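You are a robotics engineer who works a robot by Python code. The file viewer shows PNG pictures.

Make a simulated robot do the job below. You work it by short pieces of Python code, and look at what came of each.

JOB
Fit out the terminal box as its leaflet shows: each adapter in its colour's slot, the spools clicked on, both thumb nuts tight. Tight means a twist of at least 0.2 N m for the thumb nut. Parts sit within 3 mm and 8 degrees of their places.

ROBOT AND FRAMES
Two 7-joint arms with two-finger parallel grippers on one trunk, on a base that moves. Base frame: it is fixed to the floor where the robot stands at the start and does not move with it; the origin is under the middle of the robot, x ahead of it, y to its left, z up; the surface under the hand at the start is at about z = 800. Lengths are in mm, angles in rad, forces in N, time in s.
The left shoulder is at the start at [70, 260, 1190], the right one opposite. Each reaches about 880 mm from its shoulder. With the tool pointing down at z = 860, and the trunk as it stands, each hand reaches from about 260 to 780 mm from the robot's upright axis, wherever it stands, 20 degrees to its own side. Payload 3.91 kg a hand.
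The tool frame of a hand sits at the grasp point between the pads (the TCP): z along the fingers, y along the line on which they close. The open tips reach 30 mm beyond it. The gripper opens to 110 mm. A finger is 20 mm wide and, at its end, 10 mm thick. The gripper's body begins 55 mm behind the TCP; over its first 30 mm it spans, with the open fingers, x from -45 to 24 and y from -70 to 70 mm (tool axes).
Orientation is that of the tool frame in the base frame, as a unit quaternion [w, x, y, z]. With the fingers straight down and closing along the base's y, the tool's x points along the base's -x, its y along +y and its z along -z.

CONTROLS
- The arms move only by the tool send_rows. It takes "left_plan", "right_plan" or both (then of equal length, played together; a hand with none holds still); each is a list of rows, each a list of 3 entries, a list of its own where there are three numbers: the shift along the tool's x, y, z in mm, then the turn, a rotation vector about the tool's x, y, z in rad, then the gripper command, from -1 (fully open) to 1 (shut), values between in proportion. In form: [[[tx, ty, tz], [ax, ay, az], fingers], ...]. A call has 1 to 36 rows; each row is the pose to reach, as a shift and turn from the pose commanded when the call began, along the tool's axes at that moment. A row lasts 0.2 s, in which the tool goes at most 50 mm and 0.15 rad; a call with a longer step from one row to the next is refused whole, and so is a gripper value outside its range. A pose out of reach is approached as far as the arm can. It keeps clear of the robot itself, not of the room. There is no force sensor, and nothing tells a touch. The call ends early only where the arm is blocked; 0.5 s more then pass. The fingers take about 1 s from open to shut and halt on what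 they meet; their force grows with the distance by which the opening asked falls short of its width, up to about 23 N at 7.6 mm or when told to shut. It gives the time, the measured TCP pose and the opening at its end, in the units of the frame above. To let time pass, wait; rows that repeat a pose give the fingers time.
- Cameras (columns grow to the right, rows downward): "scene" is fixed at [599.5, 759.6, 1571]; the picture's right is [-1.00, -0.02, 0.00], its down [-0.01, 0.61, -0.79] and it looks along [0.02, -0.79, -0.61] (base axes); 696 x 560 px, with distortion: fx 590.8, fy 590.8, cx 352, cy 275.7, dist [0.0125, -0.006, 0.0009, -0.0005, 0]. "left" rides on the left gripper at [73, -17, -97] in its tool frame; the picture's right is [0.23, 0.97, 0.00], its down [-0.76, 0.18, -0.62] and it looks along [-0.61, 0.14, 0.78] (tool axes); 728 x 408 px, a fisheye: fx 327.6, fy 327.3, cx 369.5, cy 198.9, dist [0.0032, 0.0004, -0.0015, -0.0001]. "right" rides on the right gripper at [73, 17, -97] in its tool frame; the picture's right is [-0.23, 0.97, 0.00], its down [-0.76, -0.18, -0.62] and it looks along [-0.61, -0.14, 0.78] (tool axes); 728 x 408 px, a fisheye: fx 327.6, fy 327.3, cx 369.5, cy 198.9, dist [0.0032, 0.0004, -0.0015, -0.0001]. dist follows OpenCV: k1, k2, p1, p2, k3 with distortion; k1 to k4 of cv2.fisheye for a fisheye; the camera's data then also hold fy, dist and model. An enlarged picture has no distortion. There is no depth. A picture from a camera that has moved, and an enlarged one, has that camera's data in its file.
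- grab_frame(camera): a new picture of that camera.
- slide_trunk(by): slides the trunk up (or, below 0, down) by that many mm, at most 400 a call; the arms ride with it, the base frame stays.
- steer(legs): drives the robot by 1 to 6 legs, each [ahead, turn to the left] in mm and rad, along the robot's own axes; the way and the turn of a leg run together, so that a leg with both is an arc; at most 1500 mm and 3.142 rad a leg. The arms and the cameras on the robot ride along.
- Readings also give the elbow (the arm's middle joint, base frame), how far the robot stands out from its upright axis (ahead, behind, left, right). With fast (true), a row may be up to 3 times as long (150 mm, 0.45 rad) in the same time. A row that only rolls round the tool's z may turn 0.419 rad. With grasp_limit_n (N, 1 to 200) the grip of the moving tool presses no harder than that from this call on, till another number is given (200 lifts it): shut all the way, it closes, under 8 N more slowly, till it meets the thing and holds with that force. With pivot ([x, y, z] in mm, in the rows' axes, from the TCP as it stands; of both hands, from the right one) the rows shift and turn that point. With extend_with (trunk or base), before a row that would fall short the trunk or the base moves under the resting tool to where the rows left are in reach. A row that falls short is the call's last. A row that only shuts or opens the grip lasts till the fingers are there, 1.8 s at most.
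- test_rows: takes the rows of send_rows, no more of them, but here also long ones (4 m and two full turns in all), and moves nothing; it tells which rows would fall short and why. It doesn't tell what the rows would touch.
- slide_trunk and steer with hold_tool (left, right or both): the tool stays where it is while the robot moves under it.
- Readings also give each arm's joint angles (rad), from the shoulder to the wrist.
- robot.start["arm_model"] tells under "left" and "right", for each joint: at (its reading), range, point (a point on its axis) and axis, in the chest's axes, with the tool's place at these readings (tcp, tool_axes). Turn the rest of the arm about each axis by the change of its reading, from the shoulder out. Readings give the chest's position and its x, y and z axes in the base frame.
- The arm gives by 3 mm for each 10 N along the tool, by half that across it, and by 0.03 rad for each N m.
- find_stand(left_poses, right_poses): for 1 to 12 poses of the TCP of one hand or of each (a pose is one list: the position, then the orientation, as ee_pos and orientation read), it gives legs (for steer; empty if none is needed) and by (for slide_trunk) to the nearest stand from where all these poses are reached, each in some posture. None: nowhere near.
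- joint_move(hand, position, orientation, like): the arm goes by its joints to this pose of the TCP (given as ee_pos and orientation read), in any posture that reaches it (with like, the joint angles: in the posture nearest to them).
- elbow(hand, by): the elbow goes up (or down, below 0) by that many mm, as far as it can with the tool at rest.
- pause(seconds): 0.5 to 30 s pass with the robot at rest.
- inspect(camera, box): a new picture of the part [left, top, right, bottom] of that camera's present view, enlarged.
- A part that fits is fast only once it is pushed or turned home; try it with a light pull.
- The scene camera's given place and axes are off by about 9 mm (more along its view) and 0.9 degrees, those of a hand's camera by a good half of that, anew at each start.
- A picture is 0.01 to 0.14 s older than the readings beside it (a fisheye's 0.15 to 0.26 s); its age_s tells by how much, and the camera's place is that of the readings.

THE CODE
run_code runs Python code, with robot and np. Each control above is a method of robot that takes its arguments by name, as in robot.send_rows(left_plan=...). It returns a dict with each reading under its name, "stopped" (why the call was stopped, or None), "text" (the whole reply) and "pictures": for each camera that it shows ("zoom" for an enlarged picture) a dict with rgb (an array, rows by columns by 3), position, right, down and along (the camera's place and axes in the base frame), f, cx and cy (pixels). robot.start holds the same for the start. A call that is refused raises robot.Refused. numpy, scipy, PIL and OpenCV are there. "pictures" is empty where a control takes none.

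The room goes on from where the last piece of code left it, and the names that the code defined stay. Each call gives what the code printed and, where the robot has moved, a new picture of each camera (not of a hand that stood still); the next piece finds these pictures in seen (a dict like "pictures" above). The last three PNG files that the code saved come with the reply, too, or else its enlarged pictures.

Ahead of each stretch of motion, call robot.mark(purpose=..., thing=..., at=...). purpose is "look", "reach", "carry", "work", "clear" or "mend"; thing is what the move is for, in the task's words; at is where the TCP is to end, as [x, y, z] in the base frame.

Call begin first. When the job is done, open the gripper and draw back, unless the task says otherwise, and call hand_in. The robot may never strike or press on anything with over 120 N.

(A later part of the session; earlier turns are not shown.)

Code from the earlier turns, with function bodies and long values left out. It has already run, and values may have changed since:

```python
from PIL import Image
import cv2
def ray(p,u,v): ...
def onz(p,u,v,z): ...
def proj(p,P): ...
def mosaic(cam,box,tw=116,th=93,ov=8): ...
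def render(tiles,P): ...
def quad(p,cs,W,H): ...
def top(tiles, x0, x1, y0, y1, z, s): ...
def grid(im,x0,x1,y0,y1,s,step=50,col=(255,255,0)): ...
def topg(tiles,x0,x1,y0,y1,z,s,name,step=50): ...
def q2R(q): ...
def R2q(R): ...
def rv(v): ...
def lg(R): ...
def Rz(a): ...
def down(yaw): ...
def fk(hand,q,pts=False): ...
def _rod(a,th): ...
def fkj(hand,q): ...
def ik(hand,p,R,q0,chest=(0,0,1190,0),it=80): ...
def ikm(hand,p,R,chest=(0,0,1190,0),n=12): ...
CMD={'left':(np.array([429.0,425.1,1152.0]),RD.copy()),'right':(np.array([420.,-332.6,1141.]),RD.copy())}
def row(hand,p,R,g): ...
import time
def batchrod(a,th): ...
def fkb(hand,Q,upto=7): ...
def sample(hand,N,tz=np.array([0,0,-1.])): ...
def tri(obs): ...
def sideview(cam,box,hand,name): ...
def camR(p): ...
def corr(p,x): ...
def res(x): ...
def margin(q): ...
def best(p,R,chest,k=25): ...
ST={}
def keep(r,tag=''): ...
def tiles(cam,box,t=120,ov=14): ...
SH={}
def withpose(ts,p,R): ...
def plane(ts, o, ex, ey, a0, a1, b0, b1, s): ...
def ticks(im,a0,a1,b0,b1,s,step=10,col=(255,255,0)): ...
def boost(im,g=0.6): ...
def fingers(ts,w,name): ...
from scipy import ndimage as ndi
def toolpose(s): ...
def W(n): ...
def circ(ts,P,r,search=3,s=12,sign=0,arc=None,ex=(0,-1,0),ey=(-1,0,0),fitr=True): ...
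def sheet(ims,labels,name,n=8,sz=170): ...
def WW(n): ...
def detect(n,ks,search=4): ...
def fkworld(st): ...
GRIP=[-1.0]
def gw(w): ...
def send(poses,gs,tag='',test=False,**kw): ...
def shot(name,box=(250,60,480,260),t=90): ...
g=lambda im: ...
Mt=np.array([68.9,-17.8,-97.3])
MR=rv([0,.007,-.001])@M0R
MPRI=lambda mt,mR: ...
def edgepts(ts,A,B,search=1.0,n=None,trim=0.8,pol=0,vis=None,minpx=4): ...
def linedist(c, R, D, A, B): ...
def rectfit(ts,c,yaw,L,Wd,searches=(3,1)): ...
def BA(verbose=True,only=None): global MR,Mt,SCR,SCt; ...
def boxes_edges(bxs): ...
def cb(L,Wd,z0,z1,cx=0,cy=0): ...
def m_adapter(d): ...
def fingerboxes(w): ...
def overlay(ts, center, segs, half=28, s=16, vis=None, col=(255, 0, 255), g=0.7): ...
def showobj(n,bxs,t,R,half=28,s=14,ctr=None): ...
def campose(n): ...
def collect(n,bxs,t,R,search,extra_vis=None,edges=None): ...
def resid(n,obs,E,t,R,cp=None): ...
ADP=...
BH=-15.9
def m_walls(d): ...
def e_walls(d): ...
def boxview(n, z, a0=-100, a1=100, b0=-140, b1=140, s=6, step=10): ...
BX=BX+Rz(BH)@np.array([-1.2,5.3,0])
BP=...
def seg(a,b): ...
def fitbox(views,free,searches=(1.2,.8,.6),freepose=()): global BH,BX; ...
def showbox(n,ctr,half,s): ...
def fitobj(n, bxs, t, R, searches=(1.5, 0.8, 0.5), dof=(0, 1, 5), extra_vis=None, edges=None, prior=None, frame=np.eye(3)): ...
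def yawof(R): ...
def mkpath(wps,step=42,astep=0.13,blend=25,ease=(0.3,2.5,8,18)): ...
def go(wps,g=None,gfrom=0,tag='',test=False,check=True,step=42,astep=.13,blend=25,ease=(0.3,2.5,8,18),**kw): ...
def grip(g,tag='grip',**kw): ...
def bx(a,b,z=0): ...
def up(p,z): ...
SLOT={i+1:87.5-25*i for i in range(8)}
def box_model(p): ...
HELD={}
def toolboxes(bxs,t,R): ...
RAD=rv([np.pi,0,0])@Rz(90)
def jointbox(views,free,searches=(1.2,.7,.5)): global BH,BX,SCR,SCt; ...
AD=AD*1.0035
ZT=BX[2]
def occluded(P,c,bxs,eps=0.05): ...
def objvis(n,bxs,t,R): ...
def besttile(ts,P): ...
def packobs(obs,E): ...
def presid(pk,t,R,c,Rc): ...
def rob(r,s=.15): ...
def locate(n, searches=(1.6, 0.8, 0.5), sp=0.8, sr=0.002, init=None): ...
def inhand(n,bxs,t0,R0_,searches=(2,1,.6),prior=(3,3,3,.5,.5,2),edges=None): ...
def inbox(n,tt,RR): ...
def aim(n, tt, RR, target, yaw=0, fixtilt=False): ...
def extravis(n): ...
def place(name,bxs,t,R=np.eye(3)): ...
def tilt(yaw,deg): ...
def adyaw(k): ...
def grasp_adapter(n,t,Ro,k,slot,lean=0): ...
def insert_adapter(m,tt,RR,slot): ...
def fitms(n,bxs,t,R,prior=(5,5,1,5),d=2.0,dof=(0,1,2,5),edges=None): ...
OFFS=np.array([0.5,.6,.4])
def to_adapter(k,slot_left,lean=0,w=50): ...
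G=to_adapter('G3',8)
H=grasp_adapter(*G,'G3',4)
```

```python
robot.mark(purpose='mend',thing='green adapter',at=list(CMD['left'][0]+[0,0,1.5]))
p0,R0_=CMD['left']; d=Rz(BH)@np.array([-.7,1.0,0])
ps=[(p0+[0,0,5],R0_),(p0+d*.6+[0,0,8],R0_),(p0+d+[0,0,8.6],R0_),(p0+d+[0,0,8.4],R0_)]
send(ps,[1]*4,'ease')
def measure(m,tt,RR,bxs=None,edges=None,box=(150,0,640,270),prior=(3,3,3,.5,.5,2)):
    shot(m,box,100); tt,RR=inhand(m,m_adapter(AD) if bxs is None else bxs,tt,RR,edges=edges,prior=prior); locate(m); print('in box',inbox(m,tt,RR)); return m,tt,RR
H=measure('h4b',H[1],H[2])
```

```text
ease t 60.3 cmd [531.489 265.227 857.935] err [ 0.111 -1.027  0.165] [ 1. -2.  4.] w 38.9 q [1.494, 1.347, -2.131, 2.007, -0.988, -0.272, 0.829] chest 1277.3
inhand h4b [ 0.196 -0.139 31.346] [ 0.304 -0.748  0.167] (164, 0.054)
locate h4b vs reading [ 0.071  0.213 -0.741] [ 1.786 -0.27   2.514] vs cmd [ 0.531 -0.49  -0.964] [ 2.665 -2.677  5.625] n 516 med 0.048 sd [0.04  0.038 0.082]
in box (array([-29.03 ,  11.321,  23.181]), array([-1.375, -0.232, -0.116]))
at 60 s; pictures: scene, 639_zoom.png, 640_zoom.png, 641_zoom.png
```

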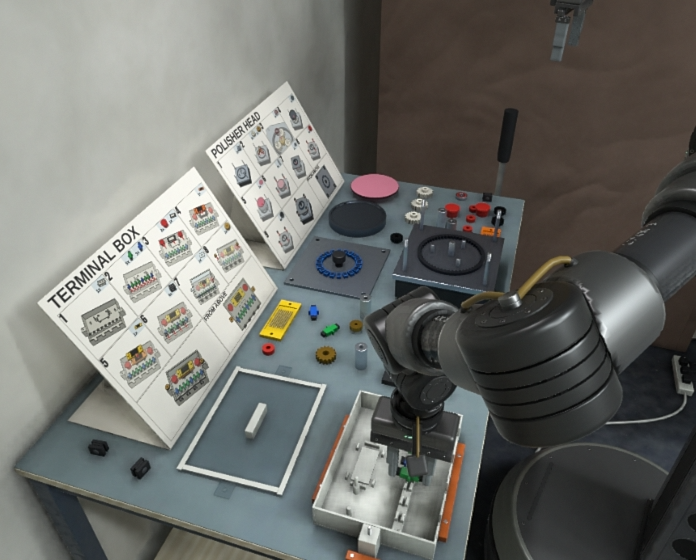

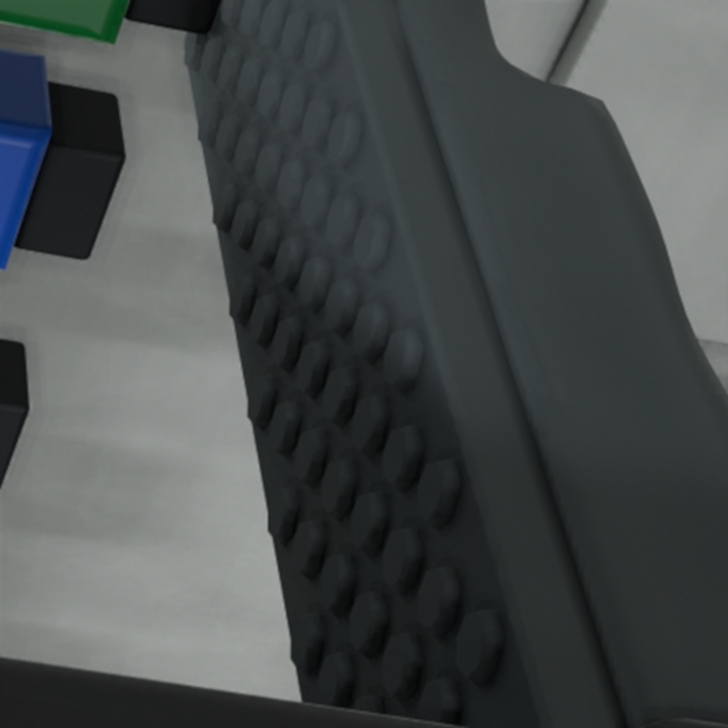

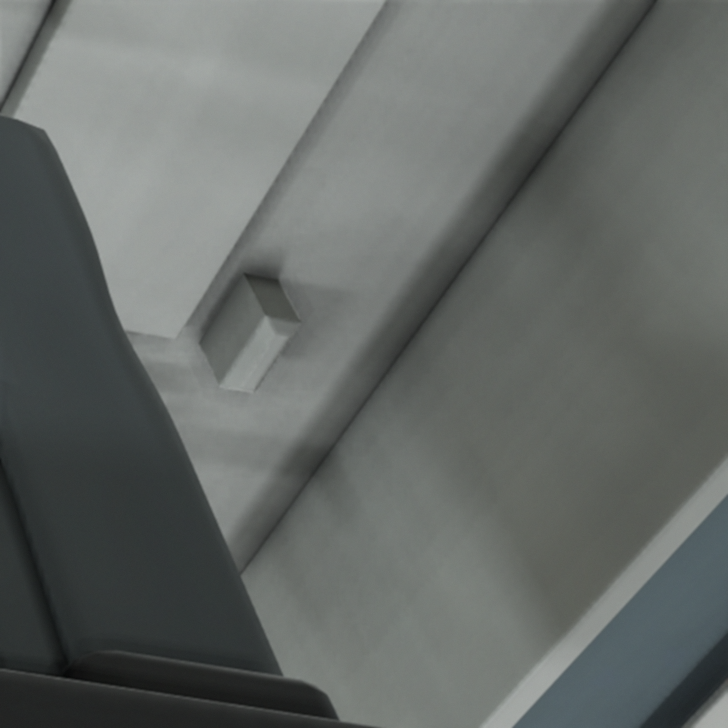

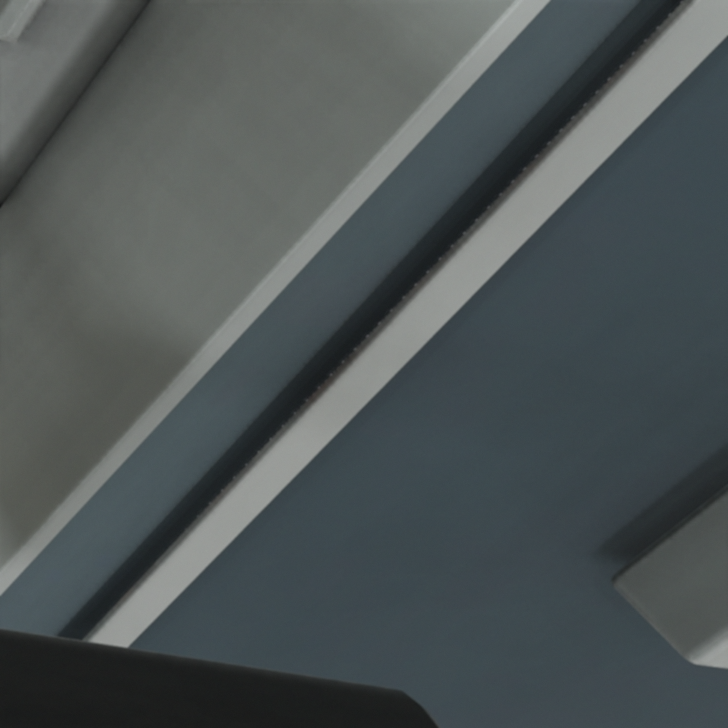

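```python
p0,R0_=CMD['left']
ps=[(p0+[0,0,z],R0_) for z in (3.5,3.5,2,.7,.5)]
send(ps,[1]*5,'ease2')
H=measure('h4c',H[1],H[2])
Image.fromarray(showbox('h4c',[-28,SLOT[4],20],(45,32),10)).save('b.png')
```

```text
ease2 t 61.5 cmd [531.489 265.227 858.435] err [-0.489  0.173 -0.335] [ 1. -2.  4.] w 38.9 q [1.494, 1.351, -2.128, 2.012, -0.993, -0.274, 0.831] chest 1277.5
inhand h4c [ 0.149 -0.119 31.433] [-0.052 -0.054 -0.033] (167, 0.062)
locate h4c vs reading [1.212 0.091 0.491] [ 0.194 -1.011  2.295] vs cmd [0.303 0.025 0.638] [ 1.87  -3.462  6.18 ] n 527 med 0.052 sd [0.041 0.039 0.083]
in box (array([-29.339,  11.691,  25.196]), array([-1.46 , -0.34 , -0.053]))
at 62 s; pictures: scene, b.png
```

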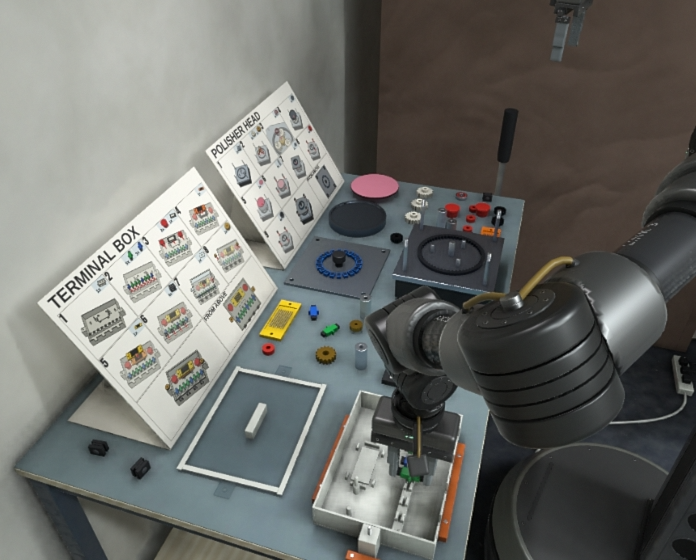

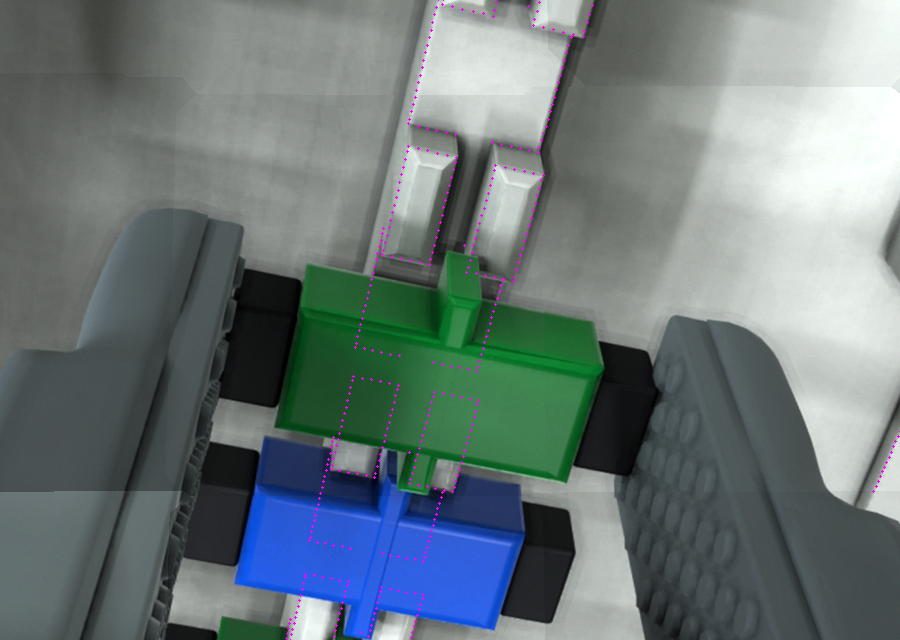

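```python
def insert_adapter(m,tt,RR,slot,gain=1.0):
    pa_,Ra=aim(m,tt,RR,(-29.92,SLOT[slot],17.0)); d=pa_-CMD['left'][0]; print('move',d)
    if np.linalg.norm(d[:2])>1.6: raise RuntimeError('far')
    pa_[:2]+=(gain-1)*d[:2]
    ps=[(pa_+[0,0,z],Ra) for z in (-d[2]-.6,6,3.5,1,-.4,-1.0)]
    send(ps,[1]*len(ps),'insert')
    n='i%d'%slot; shot(n,(150,0,640,270),100)
    tt2,RR2=inhand(n,m_adapter(AD),tt,RR); locate(n); p,a=inbox(n,tt2,RR2); print('SEATED?',p,a)
    Image.fromarray(showbox(n,[-28,SLOT[slot],20],(45,32),10)).save('b.png')
    if abs(p[2]-17.1)>0.8 or abs(p[1]-SLOT[slot])>1 or abs(p[0]+29.9)>1: raise RuntimeError('not seated')
    place('ad%d'%slot,m_adapter(AD),(-29.9,SLOT[slot],17))
robot.mark(purpose='carry',thing='green adapter',at=list(CMD['left'][0]-[0,0,8.2]))
insert_adapter(*H,4)
OFFS=np.array([0.3,.8,.5])
G=to_adapter('G4',4)
```

```text
move [-0.34   0.936 -8.196]
insert t 62.8 cmd [531.149 266.163 849.239] err [-0.849 -0.263  0.861] [ 5. -6.  3.] w 38.9 q [1.471, 1.34, -2.133, 1.993, -0.965, -0.281, 0.819] chest 1278.7
inhand i4 [ 0.262 -0.121 31.338] [-0.074  0.453 -0.   ] (172, 0.07)
locate i4 vs reading [0.481 0.179 0.167] [-1.017  0.848  1.968] vs cmd [0.018 0.103 1.809] [ 3.211 -4.188  4.482] n 498 med 0.05 sd [0.035 0.036 0.082]
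SEATED? [-30.206  12.656  17.267] [-0.923 -0.435 -0.103]
open t 63.9 cmd [531.149 266.163 849.239] err [-0.349  0.137 -0.639] [ 5. -4.  3.] w 49.9 q [1.466, 1.339, -2.133, 1.995, -0.962, -0.283, 0.819] chest 1278.6
hover G4 t 67.3 cmd [666.926 -64.29  851.945] err [ 0.574 -0.31  -1.645] [0. 0. 0.] w 49.9 q [1.408, 0.412, -1.916, 1.077, -1.14, 0.056, 1.974] chest 1283.3
seen [667.668 -64.447 801.107] 42.52095867605488 (200, 0.041) expected [667.226 -63.49   42.585]
at 67 s; pictures: scene, left, b.png, a.png
```

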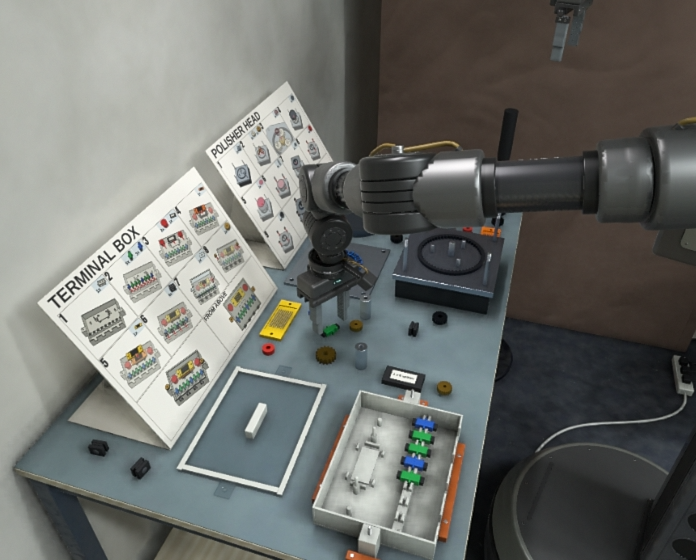

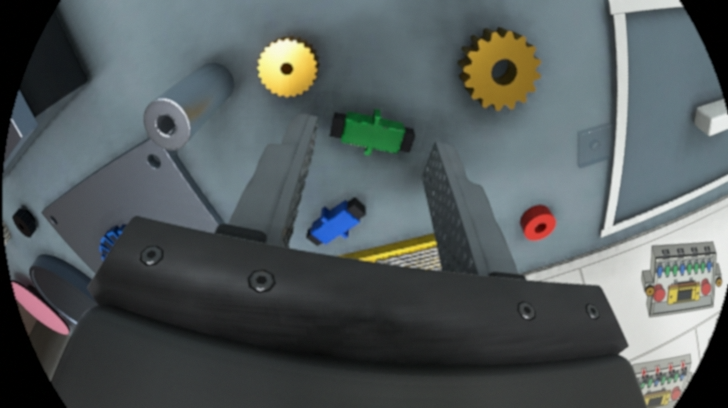

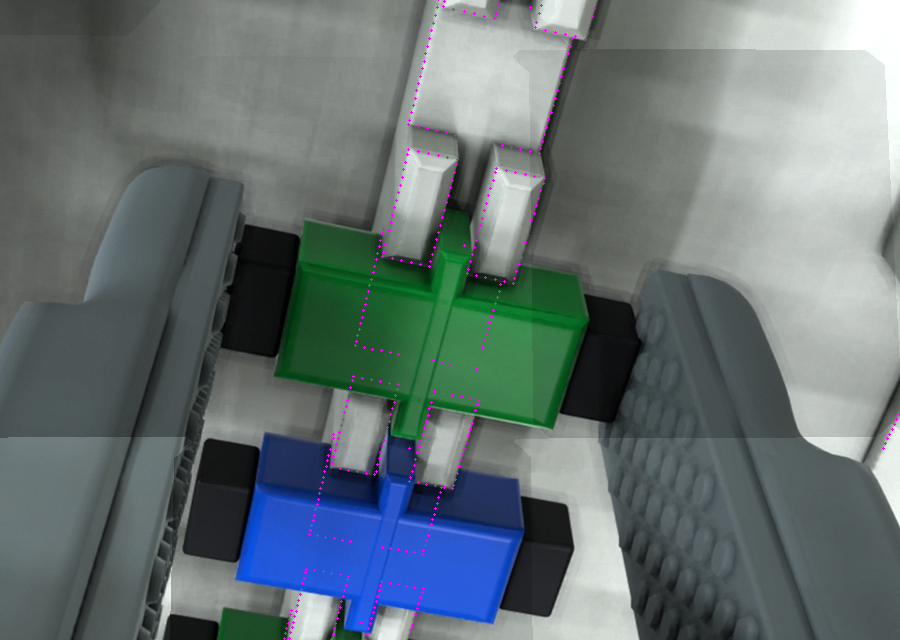

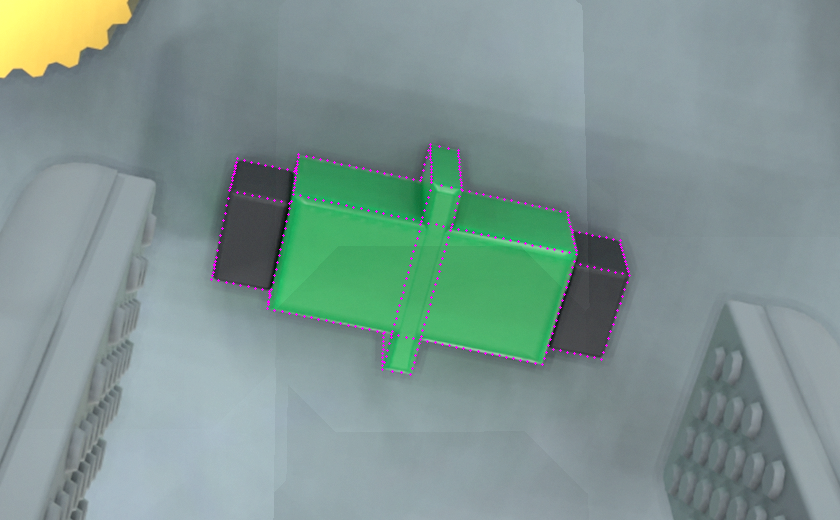

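```python
def approach(m,tt,RR,target,n,gain=.8,yaw=0,fixtilt=False,**kw):
    pa_,Ra=aim(m,tt,RR,target,yaw,fixtilt); p0=CMD['left'][0]; d=pa_-p0; print('move',d)
    if np.linalg.norm(d[:2])>4.5: raise RuntimeError('far')
    pa_[:2]+=(gain-1)*d[:2]; dz=-d[2]
    ps=[(pa_+[0,0,z],Ra) for z in (dz*.6,dz*.25,dz*.06,0)]
    send(ps,[GRIP[0]]*len(ps),'approach')
    return measure(n,tt,RR,**kw)
def grasp_adapter(n,t,Ro,k,slot,lean=0):
    s=SH[n]; dy=(yawof(Ro)-90-(yawof(s['R'])-180)+90)%180-90; R=Rz(dy)@s['cmd'][1]
    Rt=Rz(dy)@s['R']; p=t+[0,0,1.2]-30*Rt[:,2]+(s['cmd'][0]-s['p'])
    ps=mkpath([(p,R)],step=10,ease=(1,3))
    send(ps+[(p,R)],[GRIP[0]]*len(ps)+[1],'grasp '+k)
    if not 37.5<ST['left_width']<41: raise RuntimeError('grip')
    Rb=down(BH-90); tt0=np.array([0,0,31.3])
    h=bx(-29.92,SLOT[slot],33)-Rb@tt0-OFFS
    robot.mark(purpose='carry',thing=('green' if k[0]=='G' else 'blue')+' adapter',at=list(h-[0,0,16]))
    go([(up(p,913),R),(up(h,913),Rb),(h,Rb)],tag='hover slot %d'%slot)
    Hh=measure('h%d'%slot,tt0,RAD)
    m,tt,RR=approach(*Hh,(-29.92,SLOT[slot],25.4),'h%db'%slot)
    Image.fromarray(np.hstack([showobj(m,m_adapter(AD),SH[m]['p']+SH[m]['R']@tt,SH[m]['R']@RR,(30,32),10),showbox(m,[-28,SLOT[slot],20],(50,32),10)])).save('a.png')
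    return m,tt,RR
H=grasp_adapter(*G,'G4',3)
```

```text
grasp G4 t 69.2 cmd [666.94  -64.152 833.28 ] err [ 0.26  -0.048 -0.48 ] [3. 1. 1.] w 38.8 q [1.375, 0.394, -1.922, 1.031, -1.114, 0.054, 1.95] chest 1283.3
hover slot 3 t 72.9 cmd [537.958 289.689 866.245] err [-1.458  1.511  0.055] [2. 4. 3.] w 38.8 q [1.511, 1.415, -2.117, 1.979, -1.011, -0.237, 0.754] chest 1280.0
inhand h3 [-1.279 -0.114 31.491] [-0.434 -1.258 -0.178] (173, 0.066)
locate h3 vs reading [ 0.398  0.393 -1.208] [ 0.74  -0.69   2.479] vs cmd [-1.171  1.728 -0.637] [3.04  0.742 5.221] n 559 med 0.047 sd [0.042 0.04  0.079]
in box (array([-31.743,  36.802,  31.669]), array([-1.101, -0.35 ,  0.478]))
move [ 1.954  0.174 -6.269]
approach t 73.8 cmd [539.521 289.829 859.976] err [-0.321 -0.229  0.324] [3. 2. 3.] w 38.8 q [1.497, 1.401, -2.119, 1.962, -0.993, -0.236, 0.74] chest 1280.0
inhand h3b [-1.241 -0.11  31.489] [0.002 0.163 0.041] (169, 0.056)
locate h3b vs reading [ 1.049  0.245 -0.642] [0.384 4.098 0.051] vs cmd [ 0.571  0.285 -0.225] [3.31  5.558 3.35 ] n 456 med 0.058 sd [0.048 0.039 0.087]
in box (array([-28.366,  36.448,  25.817]), array([-1.002, -0.071, -0.15 ]))
at 74 s; pictures: scene, left, a.png
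```

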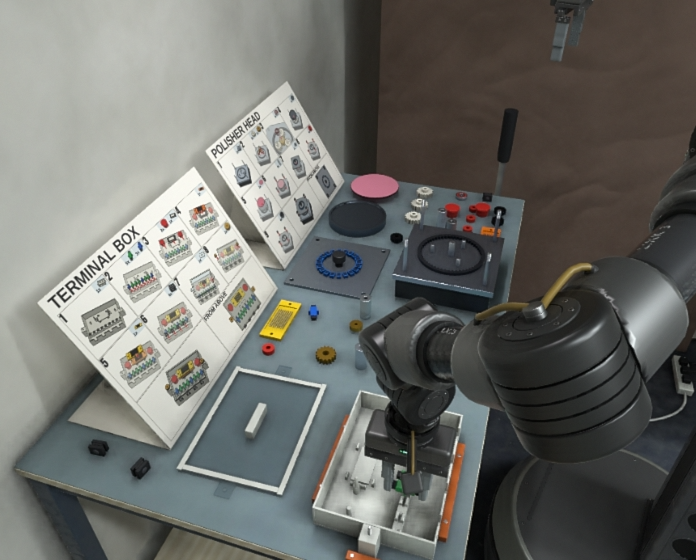

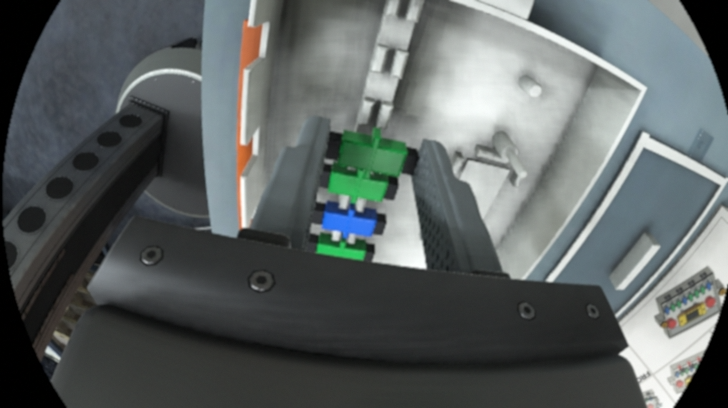

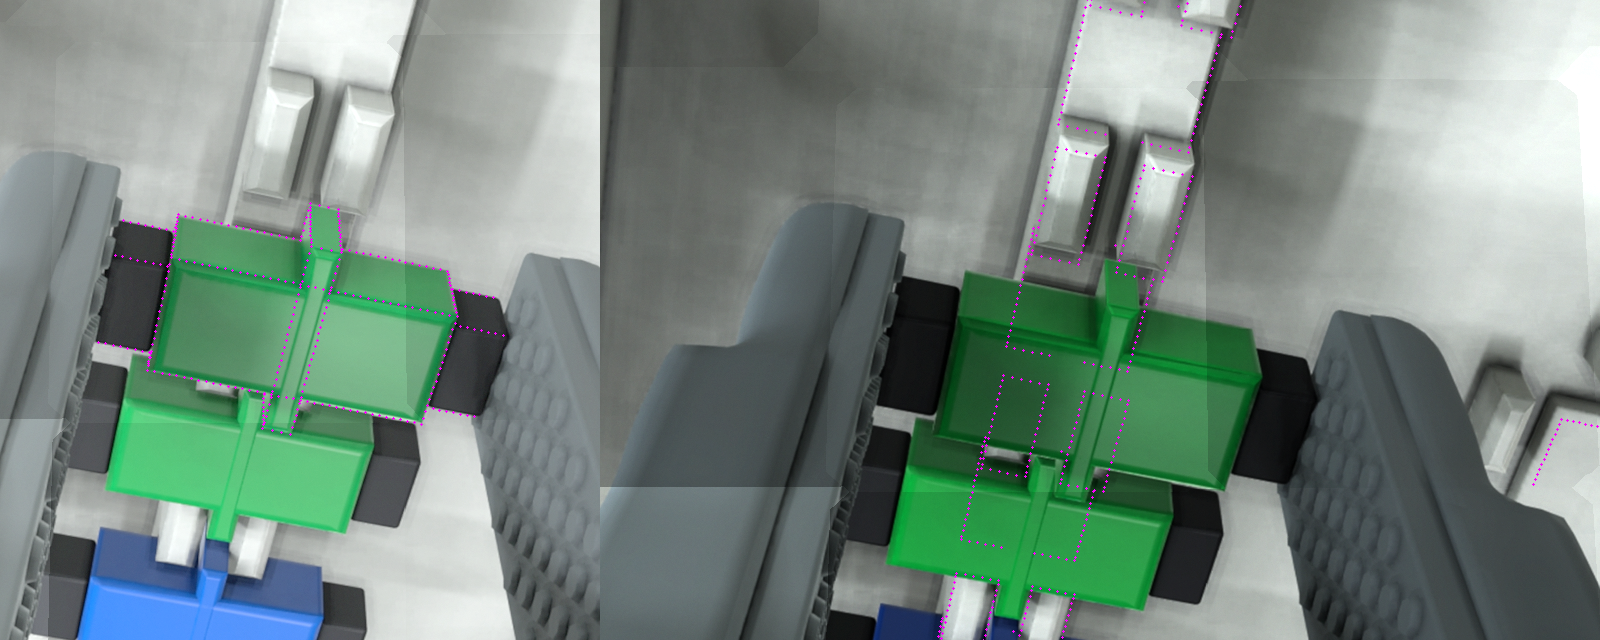

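```python
def cands(ts,A,B,search,vis,trim=.7,ds=1.5):
    # all gradient peaks across an edge
    L=np.linalg.norm(B-A)
    if L<2: return []
    n=int(np.clip((L-2*trim)/ds,3,24)); e=(B-A)/L; out=[]
    for a in np.linspace(trim,L-trim,n):
        P=A+e*a; t,m=besttile(ts,P)
        if t is None or m<=0 or not vis(P): continue
        uv=proj(t,[P,P+e*.2]); tg=uv[1]-uv[0]; tg/=np.linalg.norm(tg); nr=np.array([-tg[1],tg[0]])
        pm=t['f']/((P-t['position'])@t['along']); S=min(int(search*pm),int(m*t['f'])-8)
        if S<10: continue
        k=np.arange(-S-4,S+4.1,1.); j=np.linspace(-.5,.5,7)*pm
        G=uv[0]+k[None,:,None]*nr+j[:,None,None]*tg
        pr=cv2.remap(t['rgb'],G[...,0].astype(np.float32),G[...,1].astype(np.float32),cv2.INTER_LINEAR).astype(float).mean(0)
        g=np.linalg.norm(ndi.gaussian_filter1d(pr,1.3,axis=0,order=1),axis=1)
        pk=[i for i in range(4,len(k)-4) if g[i]>1.0 and g[i]>=g[i-1] and g[i]>g[i+1]]
        pk=sorted(pk,key=lambda i:-g[i])[:5]
        if not pk: continue
        D=np.zeros((5,3));w=np.zeros(5)
        for c_,i in enumerate(pk):
            den=g[i-1]-2*g[i]+g[i+1]; q=uv[0]+(k[i]+(0.5*(g[i-1]-g[i+1])/den if den<0 else 0))*nr
            dc=np.array([(q[0]-t['cx'])/t['f'],(q[1]-t['cy'])/t['f'],1]); D[c_]=dc/np.linalg.norm(dc); w[c_]=min(g[i],10)/10*(g[i]/g[pk[0]])**.5
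        D[len(pk):]=D[0]; out.append((D,w))
    return out
def packc(n,bxs,E,t,R,search,extra=None):
    T=WW(n); v0=objvis(n,bxs,t,R); vis=v0 if extra is None else (lambda P: v0(P) and extra(P)); D=[];w=[];A_=[];e_=[]
    for A,B in E:
        for d,ww in cands(T,t+R@A,t+R@B,search,vis): D.append(d);w.append(ww);A_.append(A);e_.append((B-A)/np.linalg.norm(B-A))
    return np.array(D),np.array(w),np.array(A_),np.array(e_)
def cres(pk,t,R,c,Rc):
    D,w,A,e=pk; n=np.cross(D@(R.T@Rc).T,e[:,None,:]); n/=np.linalg.norm(n,axis=2,keepdims=True); return (n*(A-R.T@(c-t))[:,None,:]).sum(2)
def msfit(pk,posefn,starts,sig,sched=(.5,.3,.2,.15)):
    # posefn(x)->(t,R,c,Rc); soft nearest-peak fit with a prior sig on x
    D,w,A,e=pk; N=np.arange(len(w)); out=[]; sig=np.array(sig,float)
    for x in starts:
        x=np.array(x,float)
        for s in sched:
            for it in range(3):
                r=cres(pk,*posefn(x)); sc=w*np.exp(-.5*(r/s)**2); j=sc.argmax(1); ww=sc[N,j]; r0=r[N,j]; p1=(D[N,j][:,None],w[N,j][:,None],A,e)
                J=np.stack([(cres(p1,*posefn(x+.01*np.eye(len(x))[i]))[:,0]-r0)/.01 for i in range(len(x))],1)
                Hs=J.T@(J*ww[:,None])/.25**2+np.diag(1/sig**2); x=x-np.linalg.solve(Hs,J.T@(ww*r0)/.25**2+x/sig**2)
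        r=cres(pk,*posefn(x)); out.append(((w*np.exp(-.5*(r/.15)**2)).max(1).sum(),x))
    out.sort(key=lambda a:-a[0]); return out,w.max(1).sum()
def locate(n,sp=1.0,sr=.003):
    s=SH[n]; B,E=box_model(BP); R=Rz(BH); s['p'],s['R']=s['p0'].copy(),s['R0'].copy()
    def pf(x): RR=rv(x[3:]/100)@s['R0']; return BX,R,s['p0']+x[:3]+RR@Mt,RR@MR
    pk=packc(n,B,E,BX,R,2.8,extravis(n)); sig=[sp]*3+[100*sr]*3
    st=[np.r_[R@[a,b,z],0,0,0] for a in(-1.2,0,1.2) for b in(-1.2,0,1.2) for z in(-.8,.8)]
    o,tot=msfit(pk,pf,st,sig,(.7,.4,.25,.15)); x=o[0][1]; s['p']=s['p0']+x[:3]; s['R']=rv(x[3:]/100)@s['R0']
    alt=[round(a/tot,2) for a,y in o if np.linalg.norm(y[:3]-x[:3])>.4][:1]
    pk=packc(n,B,E,BX,R,1.2,extravis(n)); o2,tot2=msfit(pk,pf,[x],sig,(.25,.15)); x=o2[0][1]; s['p']=s['p0']+x[:3]; s['R']=rv(x[3:]/100)@s['R0']
    print('locate',n,'vs reading',x[:3],10*x[3:],'vs cmd',s['p']-s['cmd'][0],1e3*lg(s['R']@s['cmd'][1].T),'n',len(pk[1]),'score',round(o[0][0]/tot,2),alt)
def fitms(n,bxs,t,R,prior=(5,5,1.5,5),d=2.0,dof=(0,1,2,5),edges=None,frame=None,extra=None):
    E=boxes_edges(bxs) if edges is None else edges; t=np.array(t,float); dof=list(dof); F=R if frame is None else frame; c,Rc=campose(n)
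    def pf(x):
        v=np.zeros(6); v[dof]=x; return t+F@v[:3],rv(F@v[3:]/50)@R,c,Rc
    pk=packc(n,bxs,E,t,R,d+2,extra); st=[np.r_[a,b,np.zeros(len(dof)-2)] for a in(-d,-d/2,0,d/2,d) for b in(-d,-d/2,0,d/2,d)]
    o,tot=msfit(pk,pf,st,prior,(.7,.4,.25,.15)); x=o[0][1]
    pk=packc(n,bxs,E,*pf(x)[:2],1.2,extra); o2,tot2=msfit(pk,pf,[x],prior,(.25,.15)); t2,R2=pf(o2[0][1])[:2]
    return t2,R2,(len(pk[1]),round(o[0][0]/tot,2),[round(a/tot,2) for a,y in o if np.linalg.norm(y[:3]-x[:3])>.6][:1])
def inhand(n,bxs,t0,R0_,prior=(3,3,3,.5,.5,2),edges=None,d=1.2):
    s=SH[n]; t,R,q=fitms(n,bxs,s['p']+s['R']@np.array(t0,float),s['R']@R0_,prior,d,range(6),edges,s['R'])
    tt=s['R'].T@(t-s['p']); RR=s['R'].T@R; HELD[n]=toolboxes(bxs,tt,RR)
    print('inhand',n,tt,np.degrees(lg(RR@R0_.T)),q); return tt,RR
t0=time.time()
for n in ('h5','h7','h6','h8','h4','h4c','h3','h3b'): locate(n)
print(time.time()-t0)
tt,RR=inhand('h3b',m_adapter(AD),[0,0,31.3],RAD); H=('h3b',tt,RR); print(inbox(*H))
Image.fromarray(showbox('h3b',[-10,SLOT[3]+10,20],(100,65),7)).save('a.png')
```

```text
locate h5 vs reading [-0.229 -0.223 -0.651] [ 0.487 -0.867 -0.367] vs cmd [-0.789  0.829  0.873] [ 5.17 -1.18  1.01] n 478 score 0.8 [np.float64(0.63)]
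locate h7 vs reading [0.187 0.66  0.728] [ 0.375  0.153 -0.766] vs cmd [0.622 1.497 0.539] [ 2.876 -0.684 -2.872] n 438 score 0.73 [np.float64(0.53)]
locate h6 vs reading [-0.687 -0.738  0.918] [ 0.98  -1.967  0.254] vs cmd [0.644 0.746 1.459] [ 2.644 -3.327  3.162] n 406 score 0.73 [np.float64(0.46)]
locate h8 vs reading [ 0.627 -0.685  0.164] [ 0.082 -0.294  2.426] vs cmd [1.088 0.799 0.069] [ 4.947 -2.213  8.767] n 298 score 0.79 [np.float64(0.49)]
locate h4 vs reading [0.014 1.636 0.22 ] [ 0.147 -2.38   1.983] vs cmd [-0.484  2.176  0.375] [ 1.411 -4.152  4.637] n 419 score 0.69 [np.float64(0.51)]
locate h4c vs reading [1.205 0.103 0.439] [-0.043 -1.403  2.196] vs cmd [0.296 0.038 0.586] [ 1.632 -3.853  6.081] n 415 score 0.76 [np.float64(0.51)]
locate h3 vs reading [ 0.397  0.423 -1.265] [ 0.36  -1.087  2.279] vs cmd [-1.171  1.759 -0.694] [2.659 0.345 5.021] n 443 score 0.79 [np.float64(0.43)]
locate h3b vs reading [0.669 0.151 1.629] [-0.184 -1.151  1.47 ] vs cmd [0.192 0.192 2.047] [2.732 0.312 4.777] n 435 score 0.72 [np.float64(0.53)]
6.324037313461304
inhand h3b [-1.072 -0.161 31.288] [-0.151 -0.437 -0.064] (146, np.float64(0.6), [])
(array([-28.59 ,  36.451,  28.287]), array([-0.292, -0.09 , -0.144]))
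at 74 s; pictures: a.png
```

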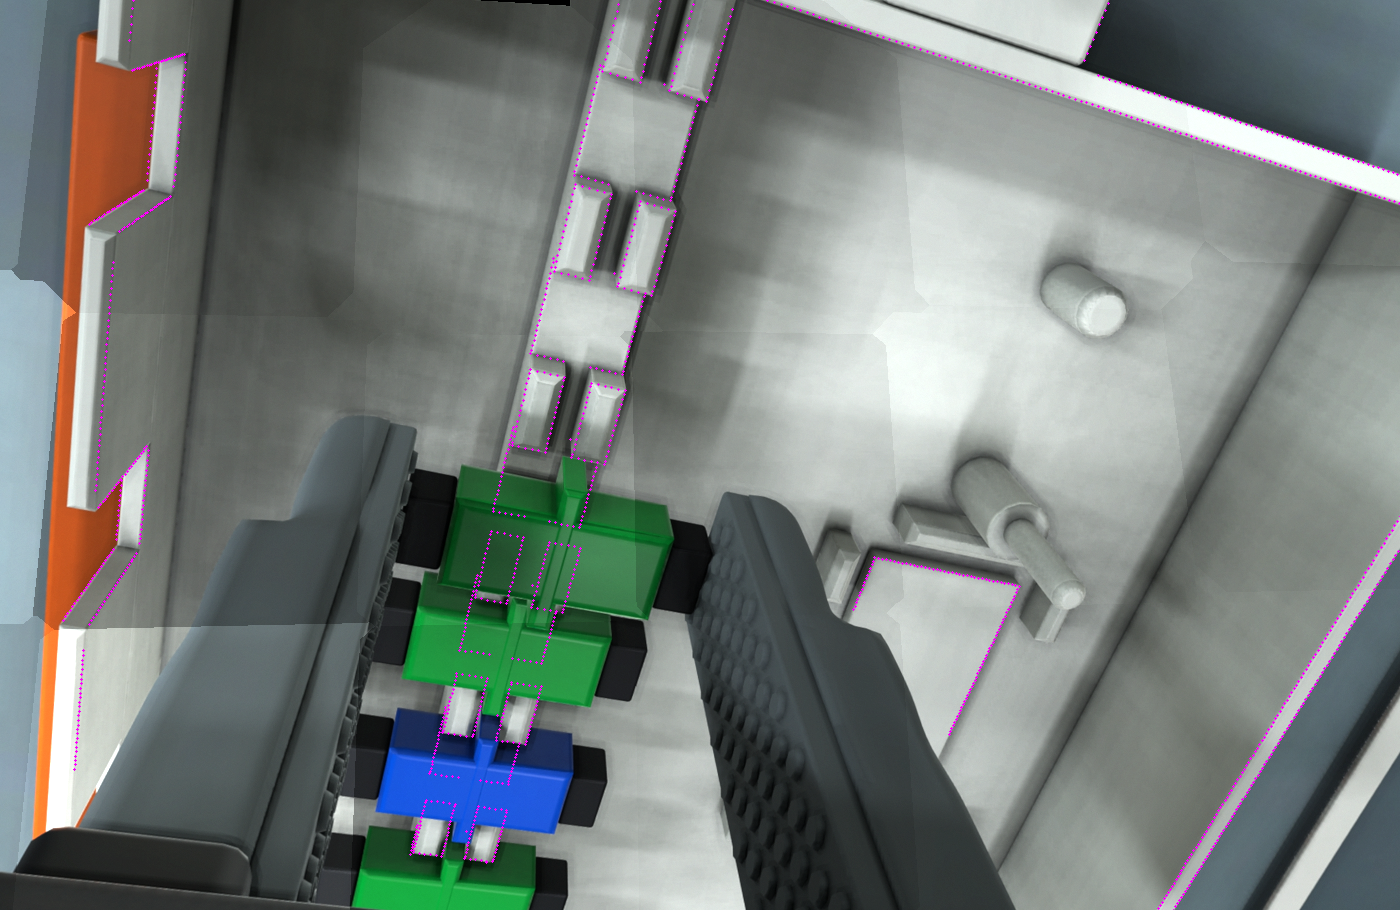

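```python
def rest(t=.5): keep(robot.pause(seconds=t),'pause')
def measure(m,tt,RR,bxs=None,edges=None,box=(150,0,640,270),prior=(3,3,3,.5,.5,2),wait=True):
    if wait: rest()
    shot(m,box,100); tt,RR=inhand(m,m_adapter(AD) if bxs is None else bxs,tt,RR,edges=edges,prior=prior); locate(m); print('in box',inbox(m,tt,RR)); return m,tt,RR
H=measure('h3c',H[1],RAD)
Image.fromarray(showbox('h3c',[-28,SLOT[3],20],(45,32),10)).save('b.png')
```

```text
inhand h3c [-1.141 -0.146 31.434] [-0.075 -0.367 -0.088] (147, np.float64(0.68), [])
locate h3c vs reading [0.549 0.115 0.308] [ 0.719 -2.546  1.98 ] vs cmd [0.315 0.056 0.625] [ 3.654 -1.     5.217] n 439 score 0.74 [np.float64(0.52)]
in box (array([-28.388,  36.324,  26.719]), array([-0.15 , -0.072, -0.094]))
at 74 s; pictures: scene, b.png
```

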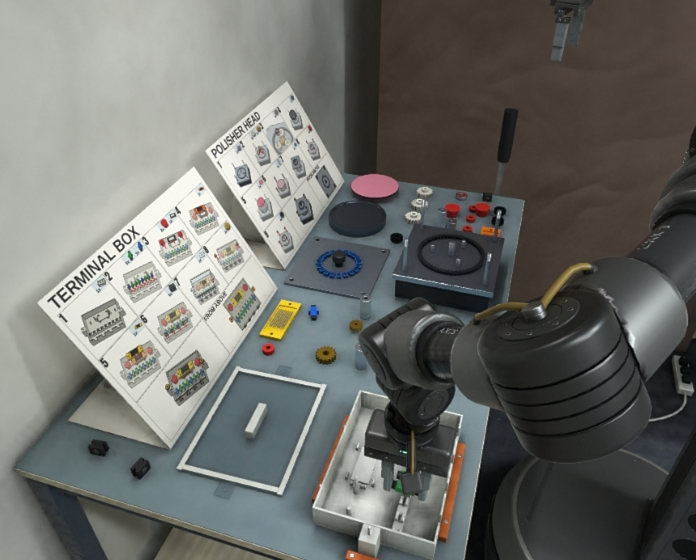

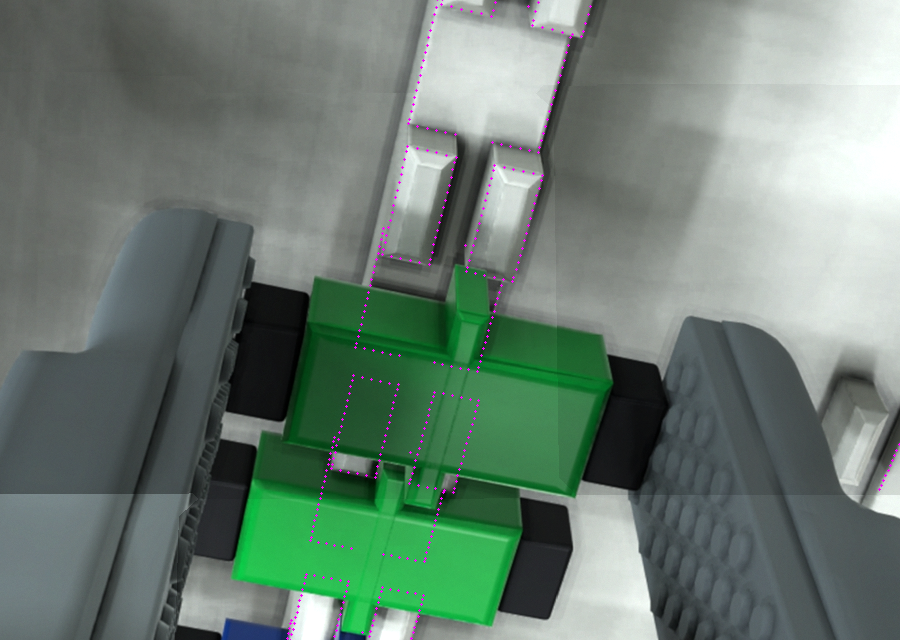

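```python
def insert_adapter(m,tt,RR,slot):
    pa_,Ra=aim(m,tt,RR,(-29.92,SLOT[slot],17.0)); d=pa_-CMD['left'][0]; print('move',d)
    if np.linalg.norm(d[:2])>2.6: raise RuntimeError('far')
    ps=[(pa_+[0,0,z],Ra) for z in (-d[2]-.4,8.2,6.2,3.5,1,-.4,-.9)]
    send(ps,[1]*len(ps),'insert')
    n='i%d'%slot; shot(n,(150,0,640,270),100)
    tt2,RR2=inhand(n,m_adapter(AD),tt,RR,prior=(3,3,3,.5,3,2)); locate(n); p,a=inbox(n,tt2,RR2); print('SEATED?',p,a)
    Image.fromarray(showbox(n,[-28,SLOT[slot],20],(45,32),10)).save('b.png')
    if abs(p[2]-17.1)>0.8 or abs(p[1]-SLOT[slot])>1 or abs(p[0]+29.9)>1: raise RuntimeError('not seated')
    place('ad%d'%slot,m_adapter(AD),(-29.9,SLOT[slot],17))
OFFS=np.array([0.3,.05,.6])
insert_adapter(*H,3)
print(ADP['B3'])
robot.mark(purpose='clear',thing='adapter',at=list(up(CMD['left'][0],905))); grip(gw(50),'open')
R=down(adyaw('B3')); h=np.r_[ADP['B3'][:2],ZT+50]; p0,R0_=CMD['left']
go([(up(p0,912),R0_),(up(h,912),R),(h,R),(h-[0,0,19],R)],test=True)
```

```text
move [-1.158  1.547 -9.719]
insert t 76.1 cmd [538.363 291.376 849.357] err [-0.763 -0.476  1.743] [ 3. -0.  2.] w 38.8 q [1.468, 1.393, -2.126, 1.944, -0.955, -0.243, 0.726] chest 1279.8
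inhand i3 [-1.148 -0.106 31.57 ] [-0.116  0.502 -0.017] (147, np.float64(0.61), [])
locate i3 vs reading [0.852 0.43  0.092] [ 0.813 -1.481  1.788] vs cmd [0.041 0.396 1.997] [ 3.157 -1.738  2.768] n 426 score 0.76 [np.float64(0.55)]
SEATED? [-30.211  37.738  17.335] [ 0.336 -0.238 -0.124]
[ 703.251 -114.468  -84.023]
open t 77.0 cmd [538.363 291.376 849.357] err [-0.763  0.124 -0.757] [ 3. -0.  0.] w 49.9 q [1.464, 1.393, -2.128, 1.943, -0.949, -0.244, 0.724] chest 1279.7
18 rows: every row is in reach
at 77 s; pictures: scene, left, b.png
```

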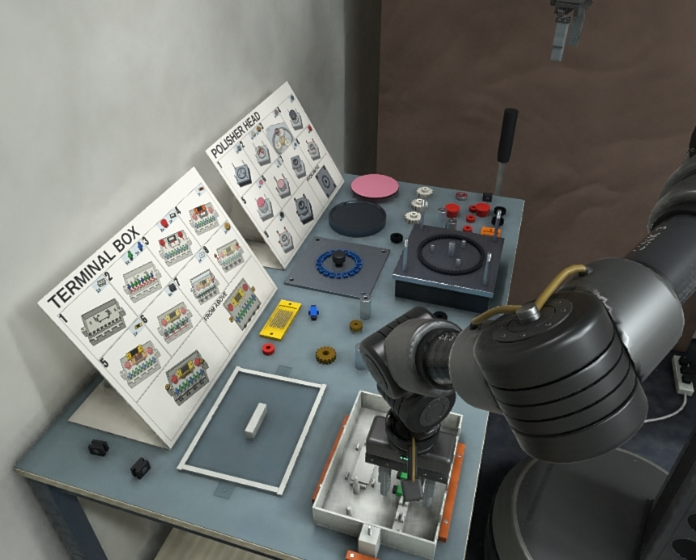

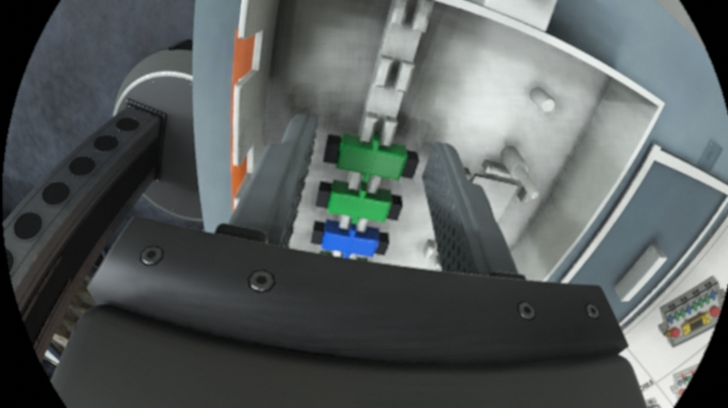

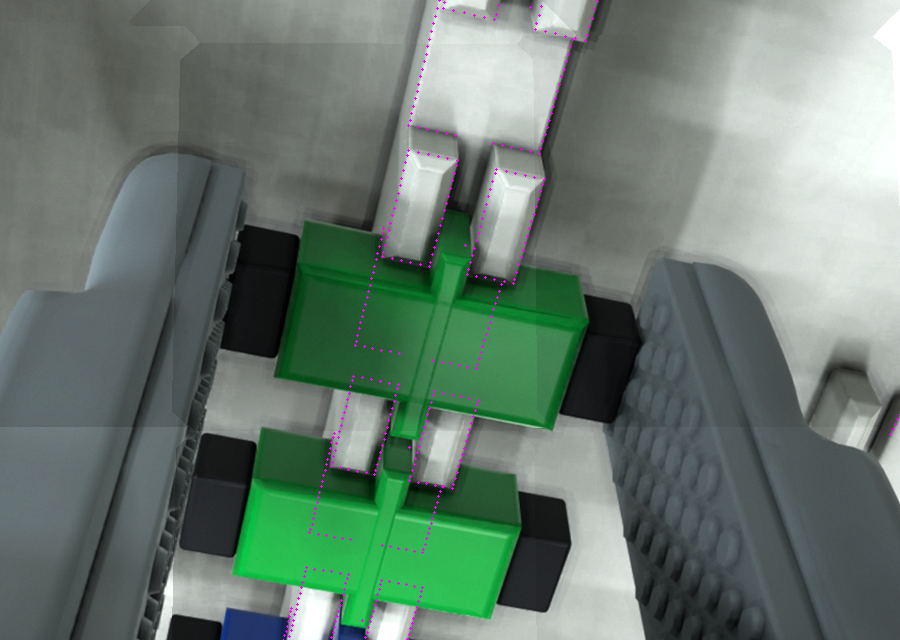

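```python
G=to_adapter('B3',3)
```

```text
hover B3 t 80.8 cmd [ 702.951 -114.518  851.845] err [ 1.149  1.318 -0.345] [ 4. -2.  2.] w 49.9 q [1.429, 0.148, -2.187, 0.635, -1.047, 0.398, -0.297] chest 1279.3
seen [ 705.709 -116.137  801.593] -84.00953919127105 (173, np.float64(0.7), [np.float64(0.38)]) expected [ 703.251 -114.468  -84.023]
at 81 s; pictures: scene, left, a.png
```

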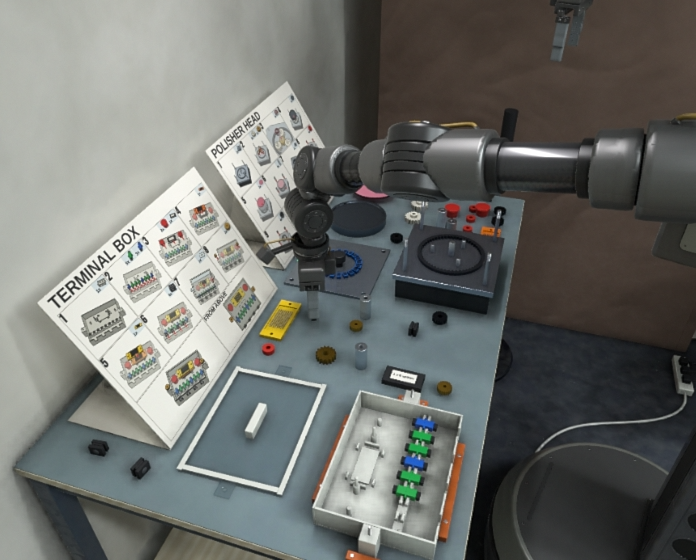

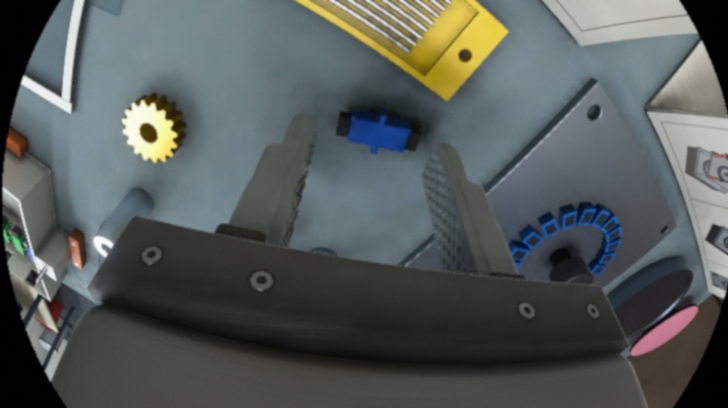

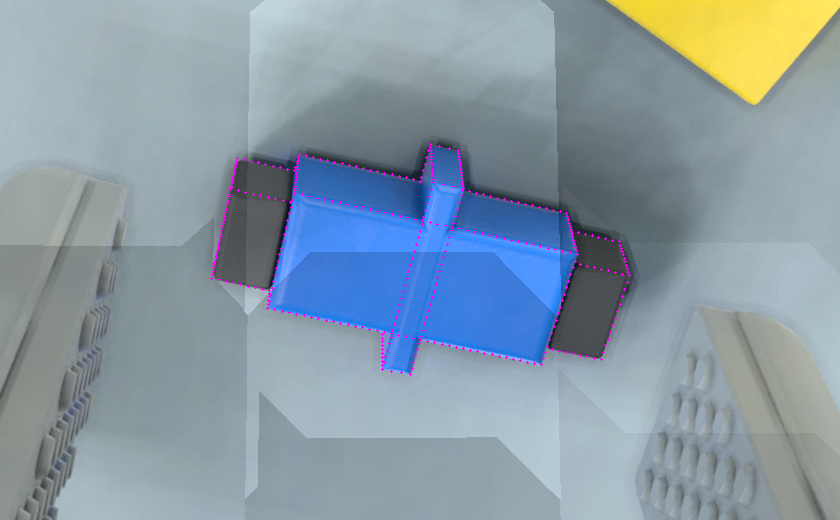

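```python
rest(); shot('hB3',(230,0,728,280),90)
t,Ro,q=fitms('hB3',m_adapter(AD),G[1],G[2]); print(t,yawof(Ro),q,SH['hB3']['p']-SH['hB3']['cmd'][0]); G=('hB3',t,Ro)
def grasp_adapter(n,t,Ro,k,slot):
    s=SH[n]; dy=(yawof(Ro)-90-(yawof(s['R'])-180)+90)%180-90; R=Rz(dy)@s['cmd'][1]
    Rt=Rz(dy)@s['R']; p=t+[0,0,1.2]-30*Rt[:,2]+(s['cmd'][0]-s['p'])
    ps=mkpath([(p,R)],step=10,ease=(1,3))
    send(ps+[(p,R)],[GRIP[0]]*len(ps)+[1],'grasp '+k)
    if not 37.5<ST['left_width']<41: raise RuntimeError('grip')
    Rb=down(BH-90); tt0=np.array([0,0,31.3])
    h=bx(-29.92,SLOT[slot],28)-Rb@tt0-OFFS
    robot.mark(purpose='carry',thing=('green' if k[0]=='G' else 'blue')+' adapter',at=list(h-[0,0,11]))
    go([(up(p,913),R),(up(h,913),Rb),(h,Rb)],tag='hover slot %d'%slot)
    m,tt,RR=measure('h%d'%slot,tt0,RAD)
    Image.fromarray(np.hstack([showobj(m,m_adapter(AD),SH[m]['p']+SH[m]['R']@tt,SH[m]['R']@RR,(30,32),10),showbox(m,[-28,SLOT[slot],20],(50,32),10)])).save('a.png')
    return m,tt,RR
H=grasp_adapter(*G,'B3',1)
```

```text
[ 705.493 -116.23   801.71 ] -83.98183691559929 (173, np.float64(0.78), [np.float64(0.39)]) [ 1.021  0.335 -0.166]
grasp B3 t 83.4 cmd [ 704.374 -116.702  833.075] err [-0.374  0.002  0.125] [-6. -2.  3.] w 39.1 q [1.382, 0.105, -2.231, 0.531, -1.011, 0.454, -0.312] chest 1279.3
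hover slot 1 t 87.6 cmd [551.5   338.571 861.145] err [-1.2    1.129 -0.645] [ 4.  1. -1.] w 39.1 q [1.375, 1.491, -1.995, 1.854, -0.977, -0.18, 0.564] chest 1284.2
inhand h1 [ 0.235 -0.111 31.128] [-0.188  0.013  0.084] (156, np.float64(0.67), [])
locate h1 vs reading [0.041 0.651 0.116] [ 0.626 -0.085  0.151] vs cmd [-0.831  1.779 -0.505] [5.393 1.13  0.966] n 297 score 0.74 [np.float64(0.59)]
in box (array([-31.668,  89.244,  27.069]), array([ 0.293, -0.042, -0.029]))
at 88 s; pictures: scene, left, a.png
```

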